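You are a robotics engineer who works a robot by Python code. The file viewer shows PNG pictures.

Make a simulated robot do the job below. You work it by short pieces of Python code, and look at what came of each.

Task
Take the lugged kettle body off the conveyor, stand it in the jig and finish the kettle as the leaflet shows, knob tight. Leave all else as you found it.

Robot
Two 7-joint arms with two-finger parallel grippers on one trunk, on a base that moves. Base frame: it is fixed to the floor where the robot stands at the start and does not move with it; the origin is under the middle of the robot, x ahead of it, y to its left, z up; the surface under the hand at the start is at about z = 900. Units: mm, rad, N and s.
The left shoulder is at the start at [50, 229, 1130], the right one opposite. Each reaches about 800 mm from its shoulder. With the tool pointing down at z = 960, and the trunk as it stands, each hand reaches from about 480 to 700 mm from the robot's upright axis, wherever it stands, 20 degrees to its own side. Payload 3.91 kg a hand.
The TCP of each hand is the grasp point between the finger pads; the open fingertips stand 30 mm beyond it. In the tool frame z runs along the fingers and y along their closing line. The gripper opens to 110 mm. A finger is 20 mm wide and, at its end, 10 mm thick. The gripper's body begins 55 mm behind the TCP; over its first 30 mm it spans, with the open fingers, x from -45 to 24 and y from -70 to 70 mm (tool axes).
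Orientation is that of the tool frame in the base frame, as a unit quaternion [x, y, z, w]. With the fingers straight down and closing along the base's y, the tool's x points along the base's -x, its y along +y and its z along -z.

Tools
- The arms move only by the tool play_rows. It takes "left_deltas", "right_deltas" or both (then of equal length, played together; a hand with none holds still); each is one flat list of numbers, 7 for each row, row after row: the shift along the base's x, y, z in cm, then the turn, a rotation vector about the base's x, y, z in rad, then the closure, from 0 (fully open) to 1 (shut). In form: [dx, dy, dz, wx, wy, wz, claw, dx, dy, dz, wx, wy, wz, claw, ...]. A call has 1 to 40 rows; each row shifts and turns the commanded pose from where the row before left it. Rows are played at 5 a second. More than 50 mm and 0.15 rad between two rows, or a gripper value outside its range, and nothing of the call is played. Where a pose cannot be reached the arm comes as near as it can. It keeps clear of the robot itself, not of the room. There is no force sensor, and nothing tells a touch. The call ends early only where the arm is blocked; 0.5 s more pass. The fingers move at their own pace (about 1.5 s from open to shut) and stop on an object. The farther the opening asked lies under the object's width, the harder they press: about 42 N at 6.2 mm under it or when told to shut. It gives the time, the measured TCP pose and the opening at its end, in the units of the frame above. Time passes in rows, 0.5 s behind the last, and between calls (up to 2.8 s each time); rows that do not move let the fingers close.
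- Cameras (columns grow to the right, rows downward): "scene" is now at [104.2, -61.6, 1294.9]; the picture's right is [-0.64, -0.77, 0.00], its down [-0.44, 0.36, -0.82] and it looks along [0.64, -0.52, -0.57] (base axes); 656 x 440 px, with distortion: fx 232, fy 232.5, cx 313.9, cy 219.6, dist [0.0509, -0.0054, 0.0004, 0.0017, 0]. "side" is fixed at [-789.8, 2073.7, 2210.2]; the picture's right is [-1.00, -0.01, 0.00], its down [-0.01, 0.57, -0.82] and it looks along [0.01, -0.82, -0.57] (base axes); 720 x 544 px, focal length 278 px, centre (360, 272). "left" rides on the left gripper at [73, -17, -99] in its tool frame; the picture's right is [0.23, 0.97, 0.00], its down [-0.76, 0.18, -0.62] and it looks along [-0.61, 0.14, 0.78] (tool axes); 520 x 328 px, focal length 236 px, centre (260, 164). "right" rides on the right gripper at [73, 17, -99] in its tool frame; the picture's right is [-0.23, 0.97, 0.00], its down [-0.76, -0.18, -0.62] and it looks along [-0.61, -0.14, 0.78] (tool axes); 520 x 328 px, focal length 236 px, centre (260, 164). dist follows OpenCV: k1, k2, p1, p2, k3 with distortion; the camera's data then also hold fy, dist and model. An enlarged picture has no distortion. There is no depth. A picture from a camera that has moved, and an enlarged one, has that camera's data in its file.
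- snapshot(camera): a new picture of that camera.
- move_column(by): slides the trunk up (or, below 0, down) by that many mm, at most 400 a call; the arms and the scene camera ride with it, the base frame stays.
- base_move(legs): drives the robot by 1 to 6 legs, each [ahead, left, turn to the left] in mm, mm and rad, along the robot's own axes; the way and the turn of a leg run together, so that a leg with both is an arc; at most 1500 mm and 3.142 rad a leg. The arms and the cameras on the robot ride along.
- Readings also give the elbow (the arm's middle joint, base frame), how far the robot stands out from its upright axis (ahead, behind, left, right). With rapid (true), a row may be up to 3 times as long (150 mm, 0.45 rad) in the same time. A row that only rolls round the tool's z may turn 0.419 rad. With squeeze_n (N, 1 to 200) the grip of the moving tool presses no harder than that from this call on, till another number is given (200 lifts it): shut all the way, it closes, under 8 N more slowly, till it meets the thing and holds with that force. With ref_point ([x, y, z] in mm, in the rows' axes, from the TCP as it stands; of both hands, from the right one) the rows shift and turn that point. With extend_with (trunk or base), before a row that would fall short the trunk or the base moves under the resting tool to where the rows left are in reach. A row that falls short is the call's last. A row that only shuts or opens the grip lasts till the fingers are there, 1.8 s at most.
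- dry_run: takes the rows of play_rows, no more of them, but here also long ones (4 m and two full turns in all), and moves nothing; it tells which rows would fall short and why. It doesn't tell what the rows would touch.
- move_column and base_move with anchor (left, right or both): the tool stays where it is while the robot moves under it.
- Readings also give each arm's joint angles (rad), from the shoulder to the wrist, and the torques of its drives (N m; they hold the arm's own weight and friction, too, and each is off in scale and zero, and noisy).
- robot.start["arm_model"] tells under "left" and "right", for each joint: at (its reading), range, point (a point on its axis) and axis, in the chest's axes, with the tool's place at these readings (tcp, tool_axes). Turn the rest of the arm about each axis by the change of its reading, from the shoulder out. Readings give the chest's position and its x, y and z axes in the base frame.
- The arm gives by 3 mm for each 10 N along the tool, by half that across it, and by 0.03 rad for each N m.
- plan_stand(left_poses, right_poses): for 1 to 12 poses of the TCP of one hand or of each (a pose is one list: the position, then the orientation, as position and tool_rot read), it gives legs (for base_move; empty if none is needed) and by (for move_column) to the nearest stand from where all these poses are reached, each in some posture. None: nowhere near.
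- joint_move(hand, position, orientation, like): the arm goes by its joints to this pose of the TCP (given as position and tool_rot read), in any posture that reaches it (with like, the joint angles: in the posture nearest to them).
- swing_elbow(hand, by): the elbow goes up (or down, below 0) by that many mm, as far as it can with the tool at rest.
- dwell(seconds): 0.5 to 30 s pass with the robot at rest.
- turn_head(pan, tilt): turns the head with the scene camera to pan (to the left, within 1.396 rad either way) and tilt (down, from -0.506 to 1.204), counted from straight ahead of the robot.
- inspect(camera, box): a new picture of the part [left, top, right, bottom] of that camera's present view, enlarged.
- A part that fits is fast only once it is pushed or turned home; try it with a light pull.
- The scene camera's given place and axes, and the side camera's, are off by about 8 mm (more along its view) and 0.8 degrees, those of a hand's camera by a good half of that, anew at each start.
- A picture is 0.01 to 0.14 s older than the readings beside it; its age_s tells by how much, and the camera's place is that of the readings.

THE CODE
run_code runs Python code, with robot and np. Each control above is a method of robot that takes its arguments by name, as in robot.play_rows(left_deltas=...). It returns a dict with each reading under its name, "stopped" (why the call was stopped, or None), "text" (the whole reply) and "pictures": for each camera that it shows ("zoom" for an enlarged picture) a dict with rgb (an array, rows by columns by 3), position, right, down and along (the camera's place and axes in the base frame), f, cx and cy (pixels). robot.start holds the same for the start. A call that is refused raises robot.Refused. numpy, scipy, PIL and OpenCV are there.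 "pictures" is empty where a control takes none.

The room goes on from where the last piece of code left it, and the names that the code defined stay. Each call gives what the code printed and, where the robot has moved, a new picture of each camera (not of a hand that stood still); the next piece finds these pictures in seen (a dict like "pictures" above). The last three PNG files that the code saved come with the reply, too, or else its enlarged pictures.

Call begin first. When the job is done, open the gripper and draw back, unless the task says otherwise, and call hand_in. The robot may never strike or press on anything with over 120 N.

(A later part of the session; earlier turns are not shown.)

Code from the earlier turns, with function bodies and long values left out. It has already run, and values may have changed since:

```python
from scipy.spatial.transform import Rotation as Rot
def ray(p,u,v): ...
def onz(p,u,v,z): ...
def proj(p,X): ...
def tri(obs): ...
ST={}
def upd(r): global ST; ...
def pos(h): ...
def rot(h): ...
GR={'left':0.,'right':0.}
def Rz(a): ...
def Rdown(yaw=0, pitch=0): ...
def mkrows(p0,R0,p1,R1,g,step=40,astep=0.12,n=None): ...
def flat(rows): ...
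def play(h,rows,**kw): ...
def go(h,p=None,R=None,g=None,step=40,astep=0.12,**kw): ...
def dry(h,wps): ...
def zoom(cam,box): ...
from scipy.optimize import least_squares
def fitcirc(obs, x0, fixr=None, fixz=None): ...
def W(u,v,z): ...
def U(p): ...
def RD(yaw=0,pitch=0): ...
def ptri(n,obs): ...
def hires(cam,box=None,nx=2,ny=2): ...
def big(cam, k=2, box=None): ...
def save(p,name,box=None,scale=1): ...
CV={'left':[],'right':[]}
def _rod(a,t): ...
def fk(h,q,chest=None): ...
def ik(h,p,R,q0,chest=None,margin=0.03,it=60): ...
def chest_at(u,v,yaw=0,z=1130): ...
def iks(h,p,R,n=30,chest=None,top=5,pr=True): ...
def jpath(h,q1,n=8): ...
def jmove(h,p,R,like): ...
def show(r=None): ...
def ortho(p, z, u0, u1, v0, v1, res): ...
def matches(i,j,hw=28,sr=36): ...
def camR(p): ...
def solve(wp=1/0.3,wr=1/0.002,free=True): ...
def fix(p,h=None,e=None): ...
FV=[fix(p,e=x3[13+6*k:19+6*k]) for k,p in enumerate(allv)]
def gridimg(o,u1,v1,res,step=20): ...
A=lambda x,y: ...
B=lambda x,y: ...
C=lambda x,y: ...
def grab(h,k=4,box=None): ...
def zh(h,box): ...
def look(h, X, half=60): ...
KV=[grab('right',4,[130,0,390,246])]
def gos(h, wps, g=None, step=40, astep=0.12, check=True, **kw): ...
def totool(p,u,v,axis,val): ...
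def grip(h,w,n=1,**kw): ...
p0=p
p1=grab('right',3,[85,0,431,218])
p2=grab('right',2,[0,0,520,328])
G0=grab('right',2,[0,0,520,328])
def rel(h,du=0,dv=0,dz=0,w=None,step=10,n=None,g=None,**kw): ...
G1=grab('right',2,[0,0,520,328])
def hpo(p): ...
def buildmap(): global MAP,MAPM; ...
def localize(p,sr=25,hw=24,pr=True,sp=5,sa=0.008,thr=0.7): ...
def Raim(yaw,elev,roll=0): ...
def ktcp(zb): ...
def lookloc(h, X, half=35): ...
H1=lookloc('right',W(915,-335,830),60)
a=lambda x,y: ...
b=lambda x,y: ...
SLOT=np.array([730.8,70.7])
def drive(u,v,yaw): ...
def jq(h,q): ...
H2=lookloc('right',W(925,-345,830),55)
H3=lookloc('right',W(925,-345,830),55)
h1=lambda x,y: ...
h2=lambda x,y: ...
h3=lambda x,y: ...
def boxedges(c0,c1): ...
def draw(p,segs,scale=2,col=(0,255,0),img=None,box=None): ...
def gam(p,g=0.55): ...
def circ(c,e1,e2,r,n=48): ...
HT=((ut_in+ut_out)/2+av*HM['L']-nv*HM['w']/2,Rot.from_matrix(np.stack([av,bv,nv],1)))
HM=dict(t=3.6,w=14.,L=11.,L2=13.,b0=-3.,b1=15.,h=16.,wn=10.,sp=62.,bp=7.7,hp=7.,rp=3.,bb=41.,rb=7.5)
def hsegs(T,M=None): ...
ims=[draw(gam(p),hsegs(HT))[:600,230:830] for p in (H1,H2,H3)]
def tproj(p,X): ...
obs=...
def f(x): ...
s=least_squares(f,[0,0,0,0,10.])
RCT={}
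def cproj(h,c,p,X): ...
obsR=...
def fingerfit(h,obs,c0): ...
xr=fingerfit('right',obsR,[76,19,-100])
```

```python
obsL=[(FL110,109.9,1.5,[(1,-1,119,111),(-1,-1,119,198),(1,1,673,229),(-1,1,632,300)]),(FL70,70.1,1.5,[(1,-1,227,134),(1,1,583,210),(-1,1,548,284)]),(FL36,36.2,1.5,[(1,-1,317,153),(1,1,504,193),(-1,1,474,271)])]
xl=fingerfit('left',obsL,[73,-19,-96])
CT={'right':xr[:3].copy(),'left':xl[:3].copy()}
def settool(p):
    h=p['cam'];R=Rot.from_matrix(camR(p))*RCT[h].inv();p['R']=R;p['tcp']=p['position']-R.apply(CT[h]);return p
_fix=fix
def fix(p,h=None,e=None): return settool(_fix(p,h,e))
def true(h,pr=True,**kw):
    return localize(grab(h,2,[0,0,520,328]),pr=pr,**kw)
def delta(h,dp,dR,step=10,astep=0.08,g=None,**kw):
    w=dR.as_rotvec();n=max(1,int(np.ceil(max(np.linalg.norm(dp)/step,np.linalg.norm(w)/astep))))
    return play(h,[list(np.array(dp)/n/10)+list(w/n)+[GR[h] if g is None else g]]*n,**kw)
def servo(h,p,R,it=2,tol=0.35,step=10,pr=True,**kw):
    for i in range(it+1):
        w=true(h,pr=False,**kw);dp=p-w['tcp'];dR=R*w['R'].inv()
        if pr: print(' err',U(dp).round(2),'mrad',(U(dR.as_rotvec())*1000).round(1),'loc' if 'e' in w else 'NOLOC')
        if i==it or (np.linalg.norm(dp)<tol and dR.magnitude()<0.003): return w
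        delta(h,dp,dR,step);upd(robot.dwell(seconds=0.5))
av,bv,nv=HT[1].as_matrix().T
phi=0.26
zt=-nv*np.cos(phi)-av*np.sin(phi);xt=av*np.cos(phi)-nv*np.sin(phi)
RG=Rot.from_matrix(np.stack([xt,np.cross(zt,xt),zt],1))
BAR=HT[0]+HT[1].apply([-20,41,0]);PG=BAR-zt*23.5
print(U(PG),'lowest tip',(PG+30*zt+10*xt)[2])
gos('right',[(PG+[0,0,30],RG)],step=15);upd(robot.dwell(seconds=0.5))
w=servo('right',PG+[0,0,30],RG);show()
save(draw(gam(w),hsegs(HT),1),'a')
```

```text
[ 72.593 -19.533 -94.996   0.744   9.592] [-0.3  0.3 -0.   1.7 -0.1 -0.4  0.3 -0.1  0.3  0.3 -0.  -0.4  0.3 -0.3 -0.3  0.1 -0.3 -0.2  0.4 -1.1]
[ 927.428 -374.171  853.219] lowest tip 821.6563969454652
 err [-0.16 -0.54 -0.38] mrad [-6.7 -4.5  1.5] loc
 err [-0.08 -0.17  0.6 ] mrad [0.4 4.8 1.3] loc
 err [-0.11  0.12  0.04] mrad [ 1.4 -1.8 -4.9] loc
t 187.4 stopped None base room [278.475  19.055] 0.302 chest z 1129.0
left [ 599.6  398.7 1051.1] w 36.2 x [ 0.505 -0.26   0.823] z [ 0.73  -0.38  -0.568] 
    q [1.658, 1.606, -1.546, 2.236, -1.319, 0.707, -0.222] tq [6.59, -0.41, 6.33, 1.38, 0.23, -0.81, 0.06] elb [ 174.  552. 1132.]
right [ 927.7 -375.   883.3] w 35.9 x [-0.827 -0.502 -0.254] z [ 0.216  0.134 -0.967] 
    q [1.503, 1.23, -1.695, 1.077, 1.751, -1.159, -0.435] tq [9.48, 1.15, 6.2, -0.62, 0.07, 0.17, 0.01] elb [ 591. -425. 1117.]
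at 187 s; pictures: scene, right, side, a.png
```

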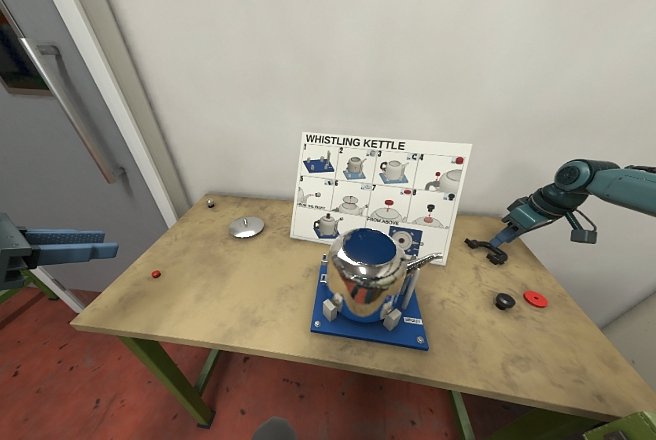

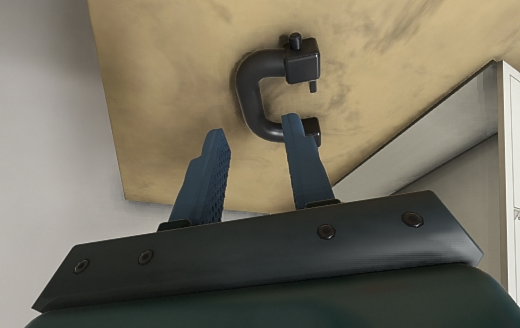

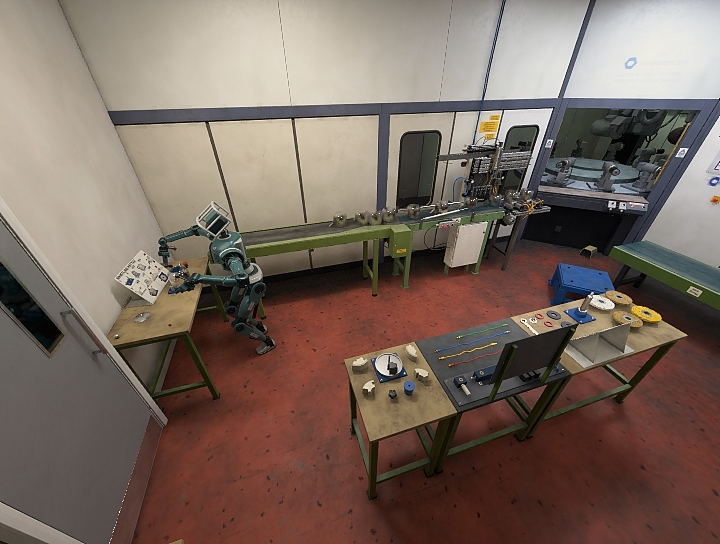

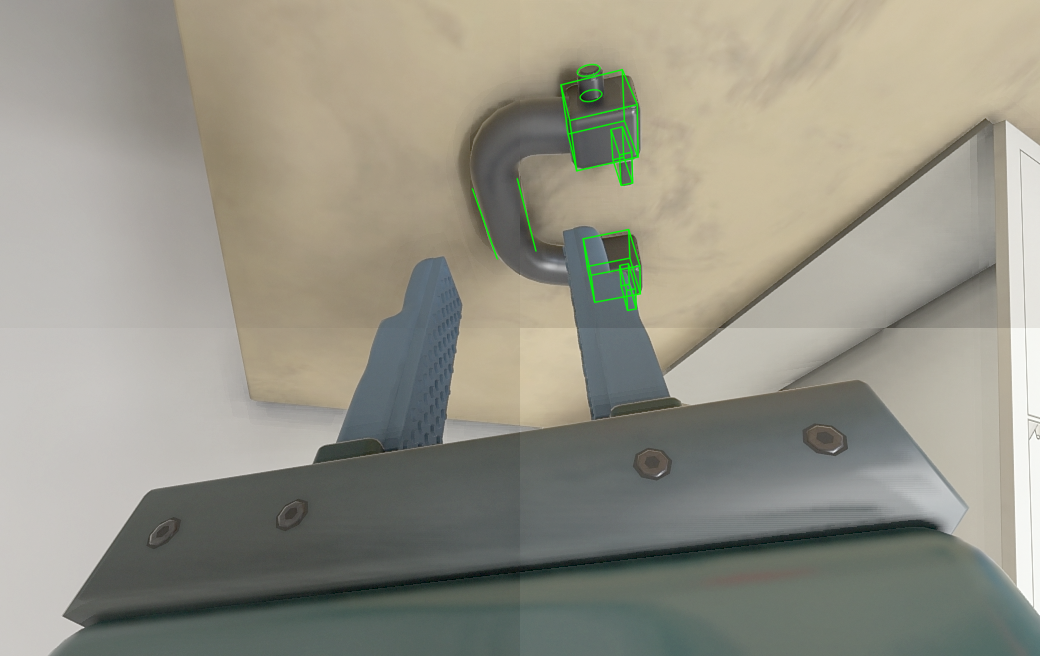

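```python
rel('right',dz=-26,step=6);upd(robot.dwell(seconds=0.5))
w=servo('right',PG,RG,it=1,step=3);print(ST['right_joint torques'])
grip('right',0,squeeze_n=12);print(ST['right_width'])
grip('right',0,squeeze_n=200);print(ST['right_width'],ST['right_joint torques'])
wg=true('right');HIT=(wg['R'].inv().apply(HT[0]-wg['tcp']),wg['R'].inv()*HT[1])
rel('right',dz=40,step=8);upd(robot.dwell(seconds=0.5));show()
def inworld(p,T): return (p['tcp']+p['R'].apply(T[0]),p['R']*T[1])
HZ=zh('right',[215,55,375,175]);save(draw(gam(HZ),hsegs(inworld(HZ,HIT)),2),'a')
```

```text
err [ 0.27 -0.61 -4.18] mrad [-0.3 -2.5 -5. ] loc
 err [ 0.1   0.49 -0.25] mrad [-0.1 -3.5 -5.2] loc
[10.0, 1.9, 5.99, -0.61, 0.06, 0.18, 0.01]
15.1
14.6 [9.73, 1.54, 6.0, -0.81, 0.07, 0.18, 0.01]
loc n 30 shift [-0.61  0.38  0.24] rot mrad [-0.1 -0.7 -1.9] res 0.032
t 194.9 stopped None base room [278.475  19.055] 0.302 chest z 1129.0
left [ 599.6  398.7 1051.1] w 36.2 x [ 0.505 -0.26   0.823] z [ 0.73  -0.38  -0.568] 
    q [1.658, 1.606, -1.546, 2.236, -1.319, 0.707, -0.222] tq [6.53, -0.25, 6.3, 1.42, 0.22, -0.84, 0.04] elb [ 174.  552. 1132.]
right [ 928.3 -377.3  893.7] w 14.6 x [-0.829 -0.498 -0.255] z [ 0.218  0.132 -0.967] 
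    q [1.503, 1.239, -1.656, 1.086, 1.728, -1.192, -0.422] tq [9.63, 0.34, 6.35, -0.65, 0.1, 0.25, 0.0] elb [ 590. -428. 1121.]
at 195 s; pictures: scene, right, side, a.png
```

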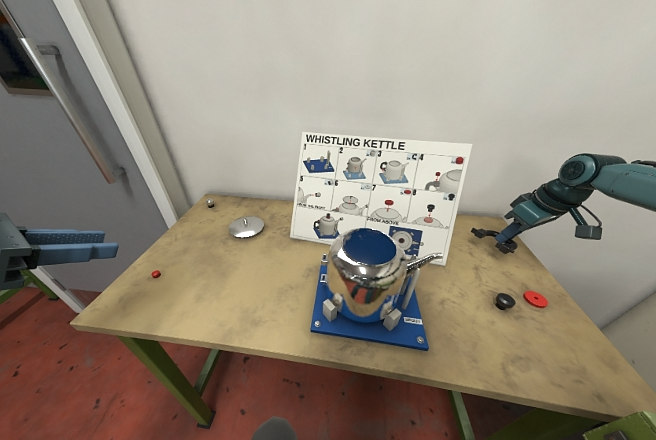

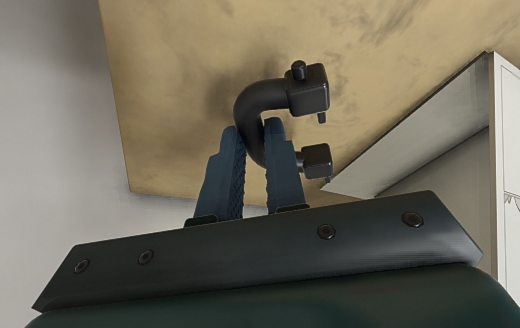

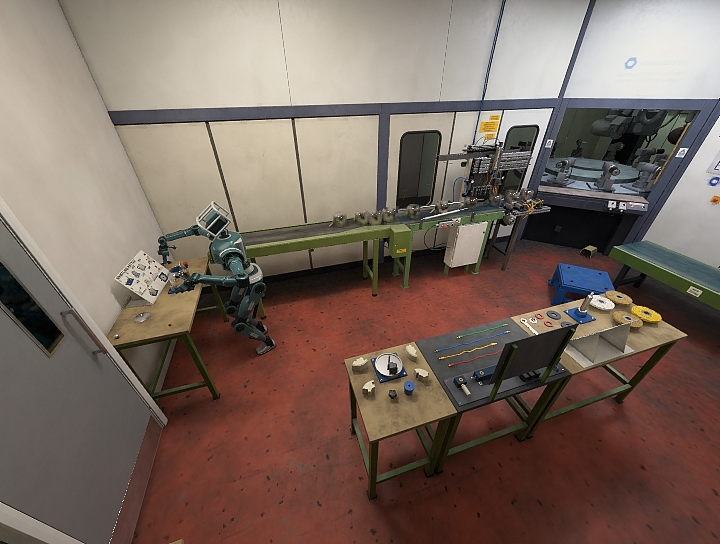

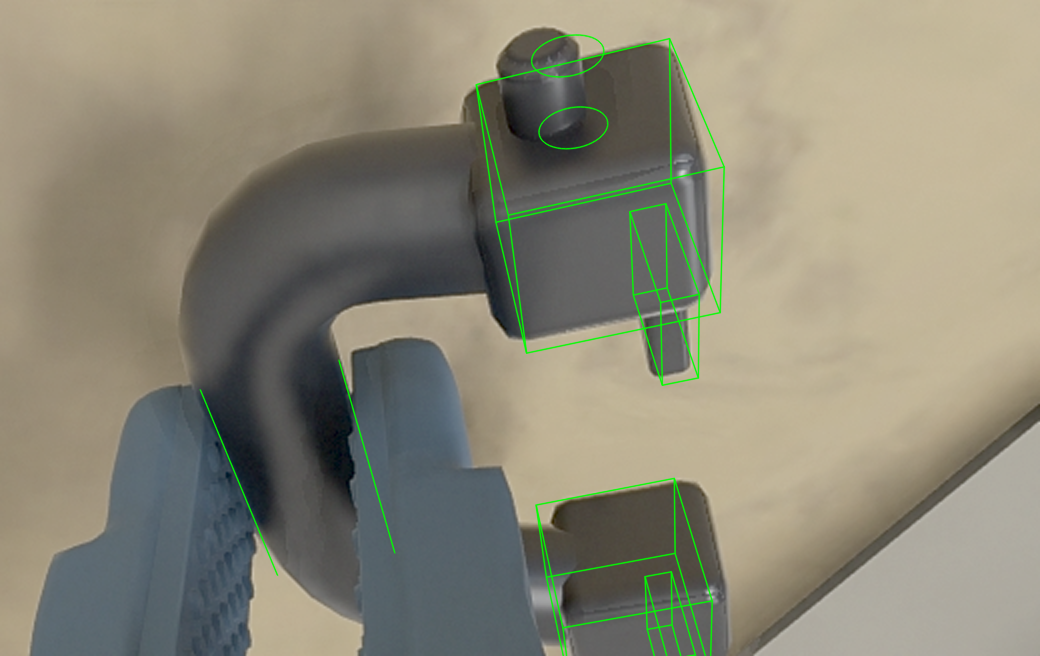

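```python
gos('right',[(W(890,-380,980),rot('right')),(W(800,-380,1080),rot('right'))],step=25)
pc=W(770,-80,1130);Rc=Raim(0.45,0.26)
qc,ok=ik('right',pc,Rc,[1.4,0.8,-1.7,1.9,0.1,-0.9,-1.56]);print(qc,ok);show();jpath('right',qc)
```

```text
[ 1.842  1.167 -1.475  1.9    1.222 -0.873 -2.481] False
t 197.4 stopped None base room [278.475  19.055] 0.302 chest z 1128.9
left [ 600.6  401.8 1049.8] w 36.2 x [ 0.505 -0.26   0.823] z [ 0.73  -0.38  -0.568] 
    q [1.656, 1.604, -1.546, 2.236, -1.319, 0.705, -0.222] tq [6.61, -0.14, 6.51, 1.38, 0.21, -0.81, 0.07] elb [ 174.  552. 1132.]
right [ 799.1 -378.6 1079.3] w 14.6 x [-0.829 -0.498 -0.255] z [ 0.218  0.132 -0.967] 
    q [1.808, 1.585, -1.372, 1.634, 1.644, -1.752, -0.171] tq [5.42, -3.64, 7.04, -0.43, 0.13, 0.13, -0.01] elb [ 496. -479. 1136.]
  tcp [ 800. -378. 1079.] z [ 0.22  0.13 -0.97] elbow [ 496. -479. 1136.] wrist [ 758. -403. 1263.]
  tcp [ 828. -350. 1086.] z [ 0.33  0.12 -0.94] elbow [ 511. -473. 1140.] wrist [ 766. -373. 1264.]
  tcp [ 853. -319. 1095.] z [ 0.43  0.13 -0.89] elbow [ 526. -467. 1144.] wrist [ 771. -343. 1265.]
  tcp [ 874. -284. 1106.] z [ 0.52  0.15 -0.84] elbow [ 539. -459. 1148.] wrist [ 774. -313. 1265.]
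  tcp [ 890. -247. 1118.] z [ 0.61  0.19 -0.77] elbow [ 553. -451. 1152.] wrist [ 775. -283. 1265.]
  tcp [ 902. -206. 1132.] z [ 0.67  0.25 -0.69] elbow [ 566. -442. 1156.] wrist [ 773. -253. 1264.]
  tcp [ 907. -163. 1146.] z [ 0.72  0.32 -0.61] elbow [ 579. -433. 1160.] wrist [ 770. -225. 1263.]
  tcp [ 906. -119. 1161.] z [ 0.75  0.41 -0.52] elbow [ 591. -423. 1164.] wrist [ 764. -197. 1261.]
  tcp [ 898.  -74. 1175.] z [ 0.75  0.5  -0.44] elbow [ 602. -412. 1168.] wrist [ 756. -170. 1258.]
at 197 s; pictures: scene, right, side
```

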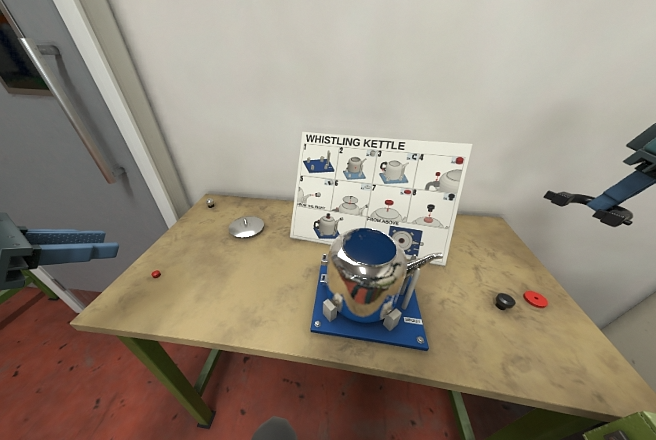

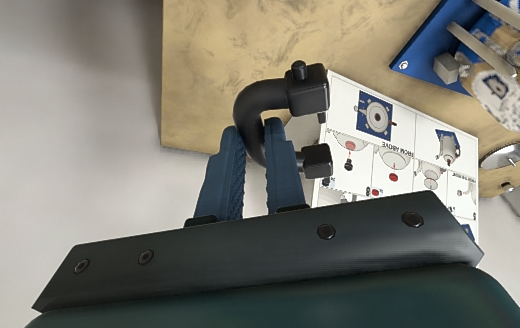

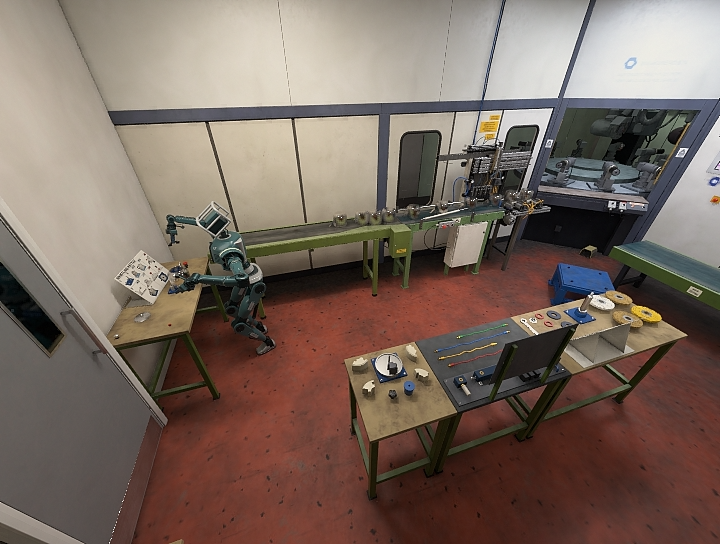

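```python
for pc,Rc in [(W(770,-80,1130),Raim(0.45,0.26)),(W(830,-100,1120),Raim(0.45,0.26)),(W(830,-150,1100),Raim(0.45,0.26))]:
    iks('right',pc,Rc,top=4)
```

```text
right 0 solutions
right 10 solutions
  margin 0.18 [ 1.285  1.388 -1.105  2.335  0.582 -0.895 -2.022] elbow [ 551. -453. 1117.]
  margin 0.18 [ 0.842  1.301 -0.611  2.335  0.612 -0.971 -2.16 ] elbow [ 556. -445. 1079.]
  margin 0.18 [-0.305  2.006  0.304  2.335  0.328 -0.676 -1.408] elbow [ 530. -435. 1253.]
  margin 0.18 [ 0.614  1.144 -0.314  2.335  0.631 -1.076 -2.33 ] elbow [ 563. -426. 1030.]
right 10 solutions
  margin 0.18 [ 1.348  1.589 -1.27   2.331  0.562 -0.668 -2.012] elbow [ 497. -479. 1132.]
  margin 0.18 [ 0.787  1.597 -0.716  2.331  0.551 -0.659 -1.991] elbow [ 497. -479. 1136.]
  margin 0.18 [ 0.388  1.626 -0.333  2.331  0.527 -0.642 -1.944] elbow [ 496. -479. 1146.]
  margin 0.18 [ 0.058  1.889 -0.131  2.331  0.25  -0.536 -1.485] elbow [ 493. -465. 1224.]
at 197 s; pictures: none, as the robot has not moved
```

```python
drive(190,400,-0.5);show()
pc=W(640,60,1080);Rc=Raim(0,0.26)
sol=iks('right',pc,Rc,top=4)
qc,ok=ik('right',pc,Rc,[1.35,0.7,-1.6,2.0,0.1,-0.75,-1.6]);print(qc,ok);jpath('right',qc)
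upd(robot.turn_head(pan=0,tilt=0.65))
```

```text
t 203.3 stopped None base room [189.351 394.654] -0.511 chest z 1128.6
left [ 690.6  423.3 1049.9] w 36.2 x [ 0.16  -0.545  0.823] z [ 0.227 -0.791 -0.568] 
    q [1.656, 1.604, -1.546, 2.234, -1.321, 0.707, -0.22] tq [6.34, -0.16, 6.25, 1.37, 0.21, -0.88, 0.07] elb [ 505.  838. 1131.]
right [ 261.  -256.8 1080. ] w 14.6 x [-0.931  0.261 -0.256] z [ 0.247 -0.065 -0.967] 
    q [1.808, 1.587, -1.37, 1.634, 1.646, -1.752, -0.171] tq [5.58, -4.04, 6.72, -0.25, -0.02, 0.17, 0.05] elb [ -19. -107. 1139.]
right 13 solutions
  margin 0.47 [ 1.456  0.8   -1.436  2.045  0.411 -0.797 -1.961] elbow [ 220. -124. 1105.]
  margin 0.47 [ 1.209  0.749 -1.143  2.045  0.456 -0.877 -2.192] elbow [ 223. -113. 1051.]
  margin 0.47 [ 1.916  0.755 -1.975  2.045  0.253 -0.684 -1.484] elbow [ 222. -114. 1202.]
  margin 0.47 [ 1.066  0.688 -0.969  2.045  0.472 -0.935 -2.337] elbow [ 227. -100. 1017.]
[ 1.627  0.805 -1.635  2.045  0.366 -0.751 -1.799] True
  tcp [ 264. -258. 1080.] z [ 0.25 -0.07 -0.97] elbow [ -18. -107. 1136.] wrist [ 216. -245. 1263.]
  tcp [ 317. -265. 1074.] z [ 0.25 -0.23 -0.94] elbow [   9. -119. 1141.] wrist [ 269. -221. 1253.]
  tcp [ 374. -262. 1073.] z [ 0.3  -0.38 -0.88] elbow [  38. -128. 1145.] wrist [ 317. -190. 1239.]
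  tcp [ 434. -246. 1075.] z [ 0.4  -0.48 -0.78] elbow [  68. -135. 1148.] wrist [ 358. -155. 1223.]
  tcp [ 492. -215. 1078.] z [ 0.52 -0.52 -0.67] elbow [  98. -139. 1149.] wrist [ 393. -116. 1206.]
  tcp [ 547. -168. 1081.] z [ 0.67 -0.49 -0.56] elbow [ 129. -140. 1149.] wrist [ 420.  -74. 1187.]
  tcp [ 593. -104. 1083.] z [ 0.81 -0.39 -0.44] elbow [ 160. -138. 1147.] wrist [ 440.  -30. 1167.]
  tcp [ 625.  -27. 1083.] z [ 0.91 -0.22 -0.34] elbow [ 190. -132. 1144.] wrist [ 452.   15. 1148.]
  tcp [ 640.   60. 1080.] z [ 0.97 -0.   -0.26] elbow [ 219. -124. 1140.] wrist [ 456.   60. 1129.]
at 204 s; pictures: scene, right, left, side
```

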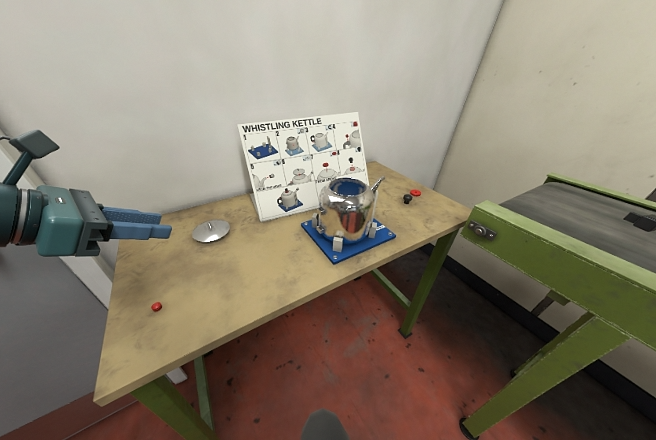

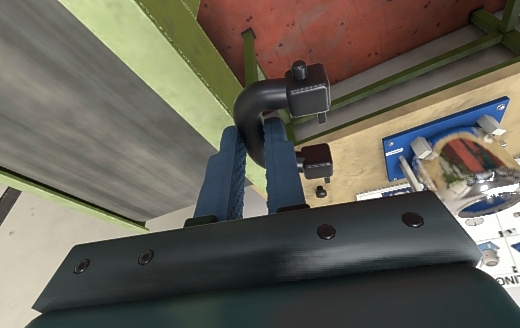

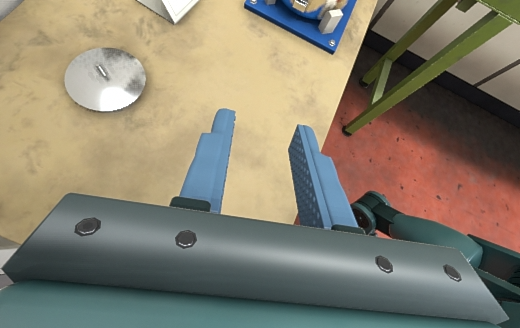

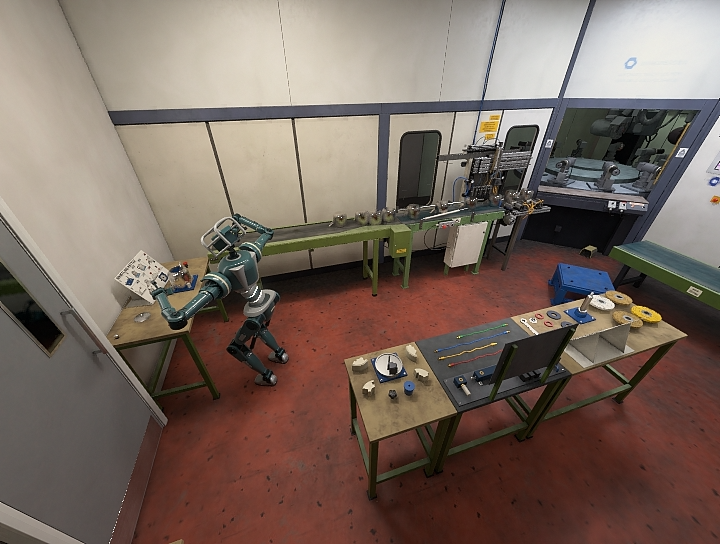

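```python
jmove('right',pc,Rc,qc)
HFIN=(W(SLOT[0],SLOT[1],935.9),Rot.from_matrix(np.stack([[0,0,1.],W(0,1,0),W(-1,0,0)],1)))
def tool_for(Tw,Tin):
    R=Tw[1]*Tin[1].inv();return Tw[0]-R.apply(Tin[0]),R
pf,Rf=tool_for(HFIN,HIT);print(U(pf),U(Rf.as_matrix()[:,2]))
gos('right',[(pf+W(-20,30,120),Rf),(pf+W(0,25,25),Rf)],step=20)
gos('left',[(W(770,330,1000),Raim(-1.7,0.35)),(W(780,240,920),Raim(-1.87,0.12))],g=0,step=25)
upd(robot.dwell(seconds=0.6));show()
VR=lookloc('right',pos('right')+W(23,-30,-10),55);VL=lookloc('left',W(730,85,920),60)
Th=inworld(VR,HIT)
save(draw(gam(VR),hsegs(Th)),'a');save(draw(gam(VL),hsegs(Th)),'b')
```

```text
[707.737 111.903 922.276] [ 0.967  0.    -0.255]
t 214.3 stopped None base room [189.351 394.654] -0.511 chest z 1129.5
left [781.  238.9 921.2] w 109.9 x [-0.037 -0.115  0.993] z [-0.291 -0.949 -0.121] 
    q [1.089, 0.703, -1.318, 1.056, -0.281, 1.005, -1.775] tq [15.43, 3.4, 6.16, 3.64, 0.88, 0.16, 0.06] elb [ 632.  625. 1018.]
right [708.1 137.5 946. ] w 14.6 x [ 0.253 -0.005  0.967] z [ 0.967 -0.004 -0.253] 
    q [1.285, 0.438, -1.653, 1.726, -0.087, -0.806, -1.593] tq [13.03, -0.5, 7.73, 1.33, -0.73, 0.0, 0.0] elb [ 307.  -60. 1048.]
loc n 59 shift [-0.4  -0.61  0.9 ] rot mrad [-3.9 -0.1 -2.4] res 0.06
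loc n 68 shift [ 0.13 -1.25 -0.29] rot mrad [1.7 1.7 0.8] res 0.058
at 214 s; pictures: scene, right, left, side, a.png, b.png
```

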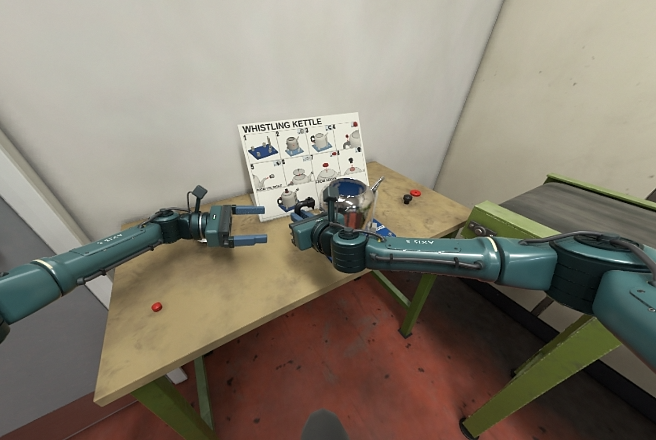

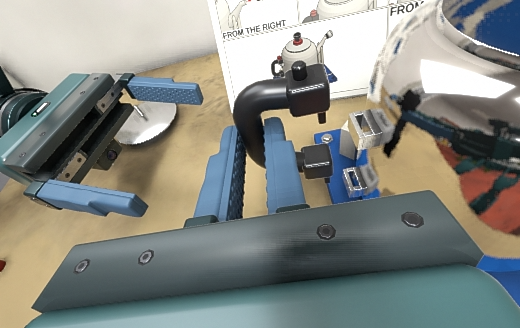

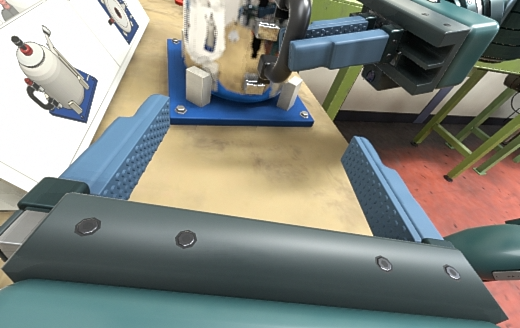

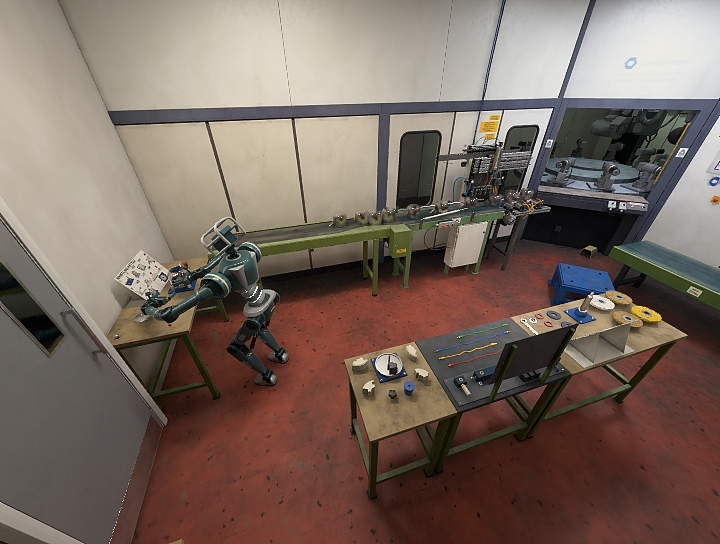

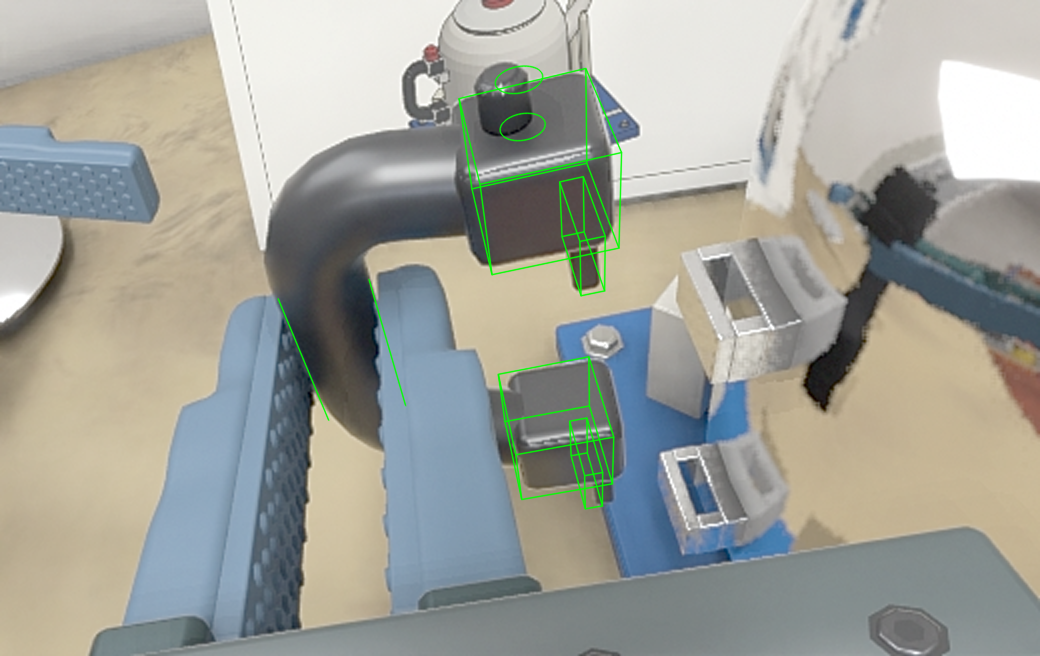

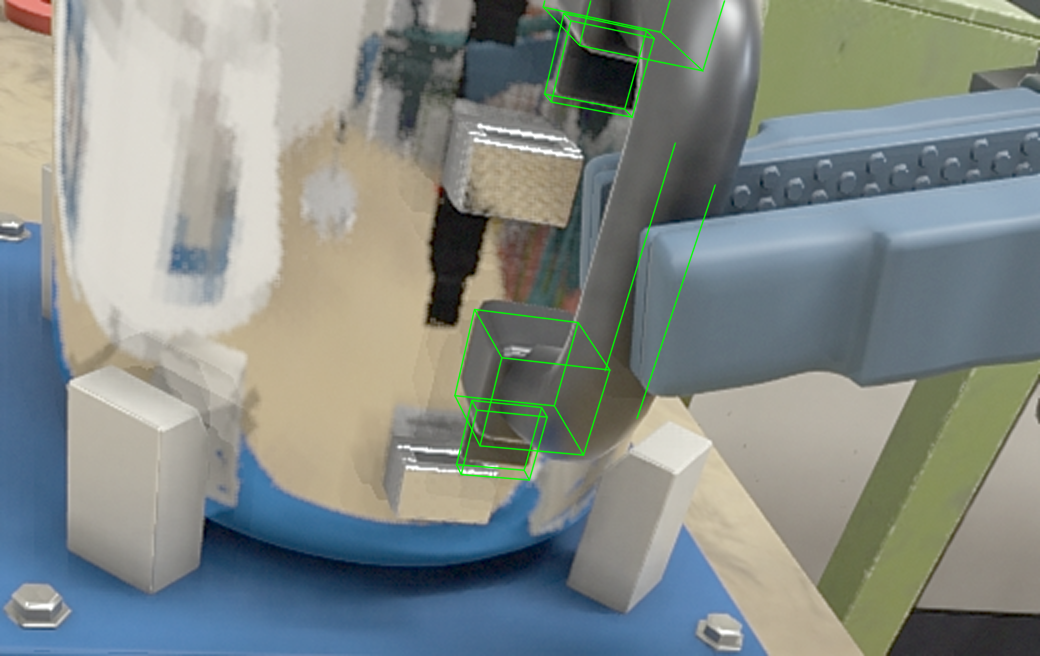

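```python
gos('left',[(W(795,235,955),Raim(-2.0,0.0))],step=15)
rel('right',dv=-12,dz=-2)
upd(robot.dwell(seconds=0.6));show()
wr=true('right');wl=true('left')
def lk(w,X,half):
    z=look(w['cam'],X,half)
    for k in('position','right','down','along','tcp','R'): z[k]=w[k]
    return z
Th=inworld(wr,HIT)
def hp_(T,x): return T[0]+T[1].apply(x)
R1=lk(wr,hp_(Th,[3,3,0]),18);R2=lk(wr,hp_(Th,[-62,3,0]),20);L1=lk(wl,hp_(Th,[3,3,0]),24);L2=lk(wl,hp_(Th,[-62,3,0]),24)
def quad(ps,segs=None,sc=1.5,g=0.5):
    ims=[draw(gam(p,g),segs or [],sc) for p in ps]
    return np.vstack([np.hstack(ims[i:i+2]) for i in range(0,len(ims),2)])
save(quad([R1,R2,L1,L2]),'a');save(quad([R1,R2,L1,L2],hsegs(Th)),'b')
```

```text
t 216.5 stopped None base room [189.351 394.654] -0.511 chest z 1129.5
left [793.9 236.  952.8] w 109.9 x [0.004 0.    1.   ] z [-0.418 -0.909  0.002] 
    q [1.143, 0.562, -1.271, 0.763, -0.237, 1.318, -1.791] tq [16.14, 2.49, 5.23, 3.44, 1.01, 0.22, 0.04] elb [ 636.  579. 1021.]
right [708.6 125.6 944.3] w 14.6 x [ 0.253 -0.005  0.967] z [ 0.967 -0.004 -0.253] 
    q [1.283, 0.463, -1.653, 1.719, -0.094, -0.775, -1.59] tq [13.02, -0.68, 7.72, 1.21, -0.71, -0.02, -0.01] elb [ 299.  -68. 1048.]
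loc n 187 shift [-0.14  0.72  0.5 ] rot mrad [ 0.4  1.4 -0.2] res 0.085
loc n 118 shift [-0.56 -1.71  0.92] rot mrad [ 3.4  1.5 -1.2] res 0.064
at 217 s; pictures: scene, right, left, side, a.png, b.png
```

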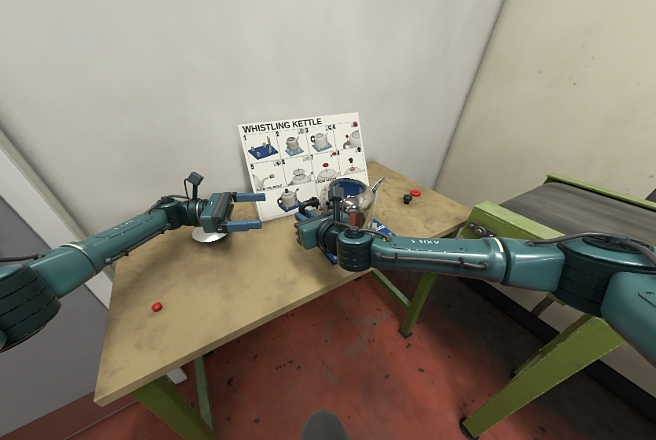

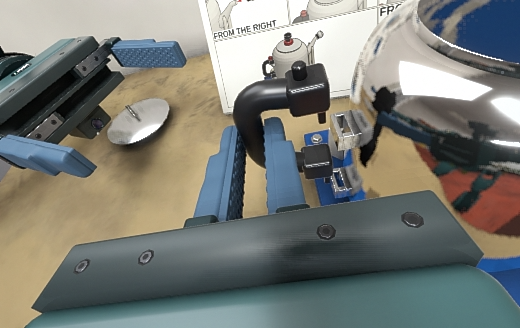

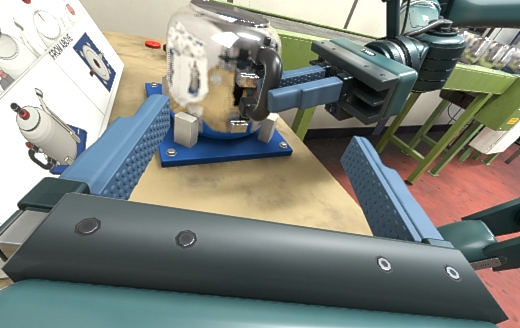

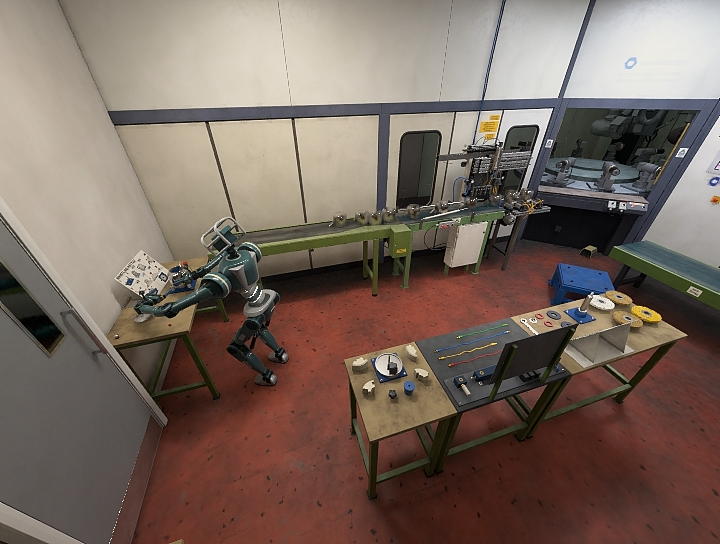

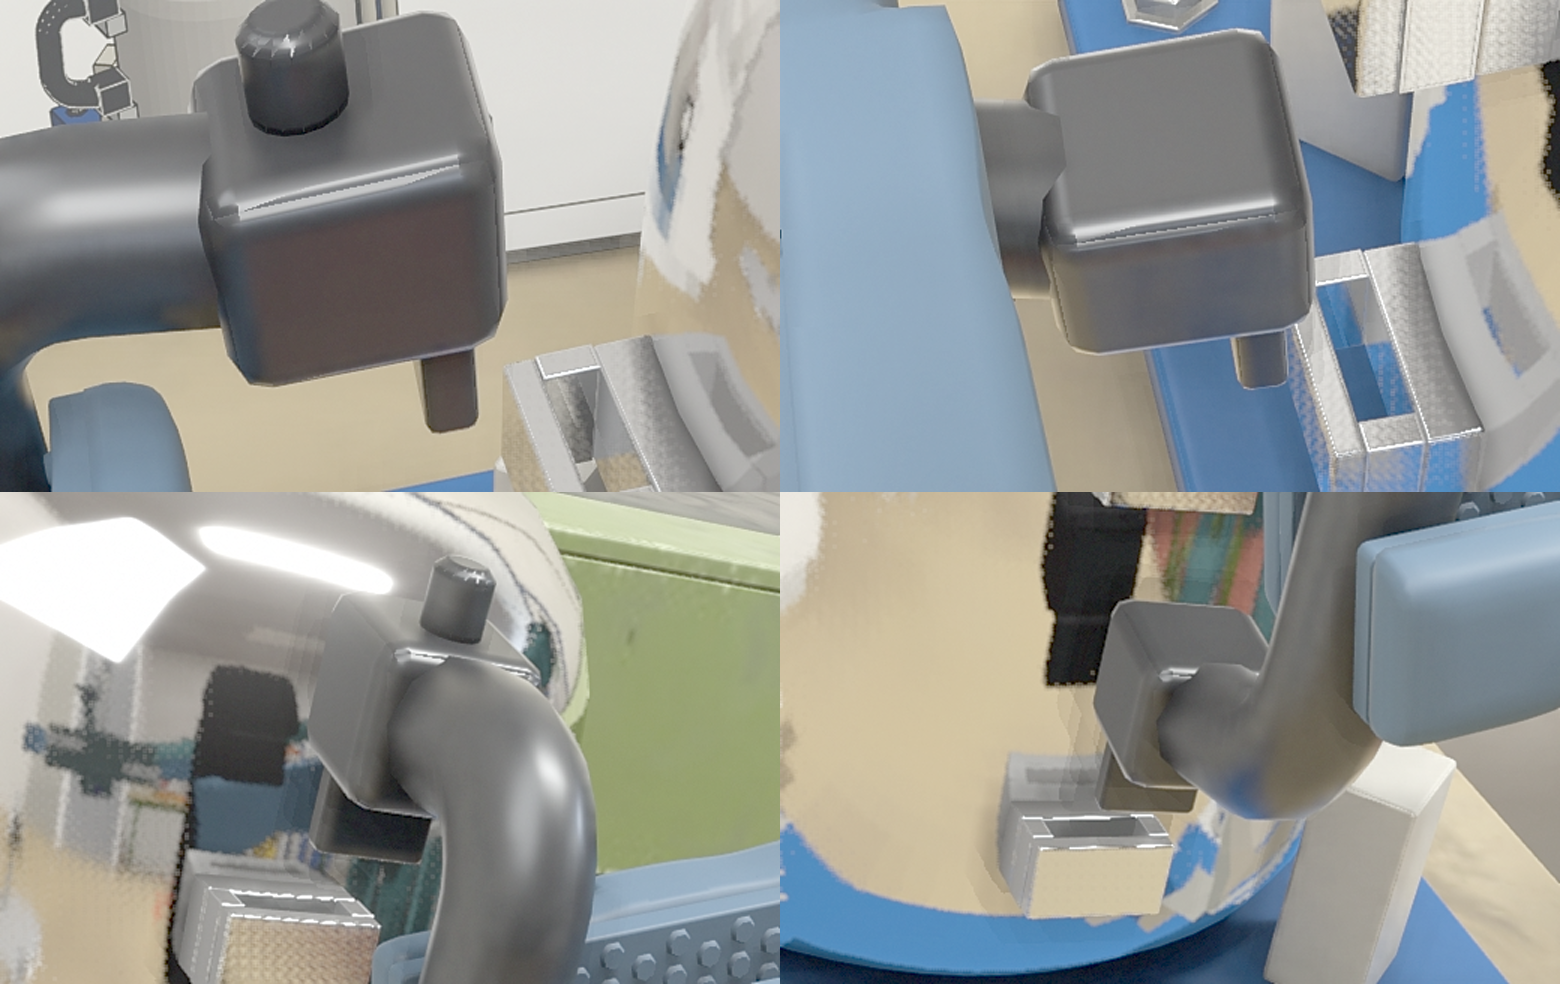

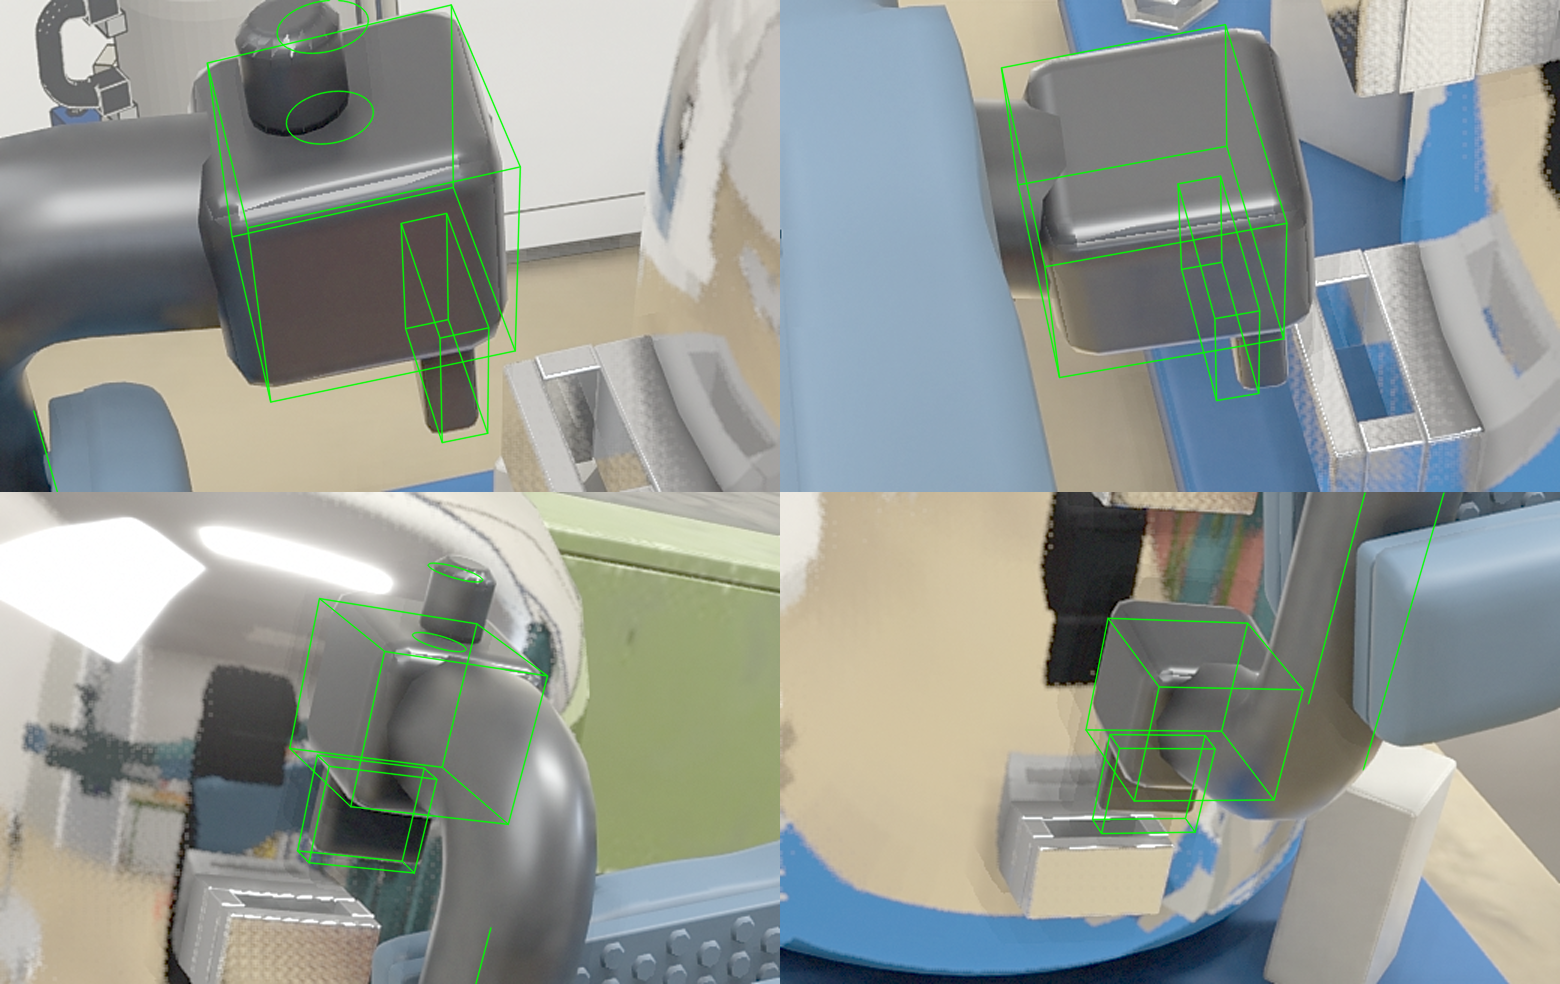

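```python
def qp(ps,x,y,sc=1.5):
    i=int(x//(520*sc))+2*int(y//(328*sc));return (ps[i],(x%(520*sc))/sc,(y%(328*sc))/sc)
def fitpose(T0,obs,extra=None):
    def mk(x): return (T0[0]+x[:3],Rot.from_rotvec(x[3:6]/100)*T0[1])
    def f(x):
        T=mk(x);r=[]
        for (p,u,v),X in obs:
            Xw=T[0]+T[1].apply(X);r+=list((proj(p,Xw)[0]-[u,v])*((Xw-p['position'])@p['along'])/p['f'])
        return np.r_[r,x[3:6]*0.01]
    s=least_squares(f,np.zeros(6));print('fit',U(s.x[:3]),U(s.x[3:]*10),'res',s.fun[:-3].round(2));return mk(s.x)
ps=[R1,R2,L1,L2]
obs=[(qp(ps,427,434),[-11,1.8,7]),(qp(ps,479,427),[-11,-1.8,7]),(qp(ps,1240,391),[-75,1.8,7]),(qp(ps,1288,384),[-75,-1.8,7]),
 (qp(ps,318,852),[-11,1.8,-7]),(qp(ps,421,864),[-11,1.8,7]),(qp(ps,309,838),[-11,-1.8,-7]),(qp(ps,1102,811),[-75,1.8,-7]),(qp(ps,1195,811),[-75,1.8,7]),
 (qp(ps,287,20),[23.3,8.3,0]),(qp(ps,467,564),[23.3,8.3,0])]
Th2=fitpose(Th,obs)
print(U(Th2[0]),U(Th2[1].as_matrix().T))
def lugsegs(c=None):
    c=SLOT if c is None else c;S=[]
    for z in(935.9,874.1):
        for du,dv0,dv1 in((7.8,-2.6,2.6),(10.4,-7,5.75)):
            S.append([W(c[0]+a,c[1]+b,z) for a,b in((-du,dv0),(du,dv0),(du,dv1),(-du,dv1),(-du,dv0))])
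    return S
save(quad(ps,hsegs(Th2)+lugsegs()),'b')
```

```text
fit [-0.565  0.974  1.612] [-46.378   0.434 -57.293] res [ 0.42  0.1  -0.02 -0.07  0.24  0.1  -0.16  0.17 -0.26 -0.23  0.33 -0.08 -0.34 -0.11 -0.23  0.11  0.06  0.42 -0.37 -0.28  0.32  0.07]
[729.534  85.33  959.134] [[ 0.     0.046  0.999]
 [ 0.065  0.997 -0.046]
 [-0.998  0.065 -0.003]]
at 217 s; pictures: b.png
```

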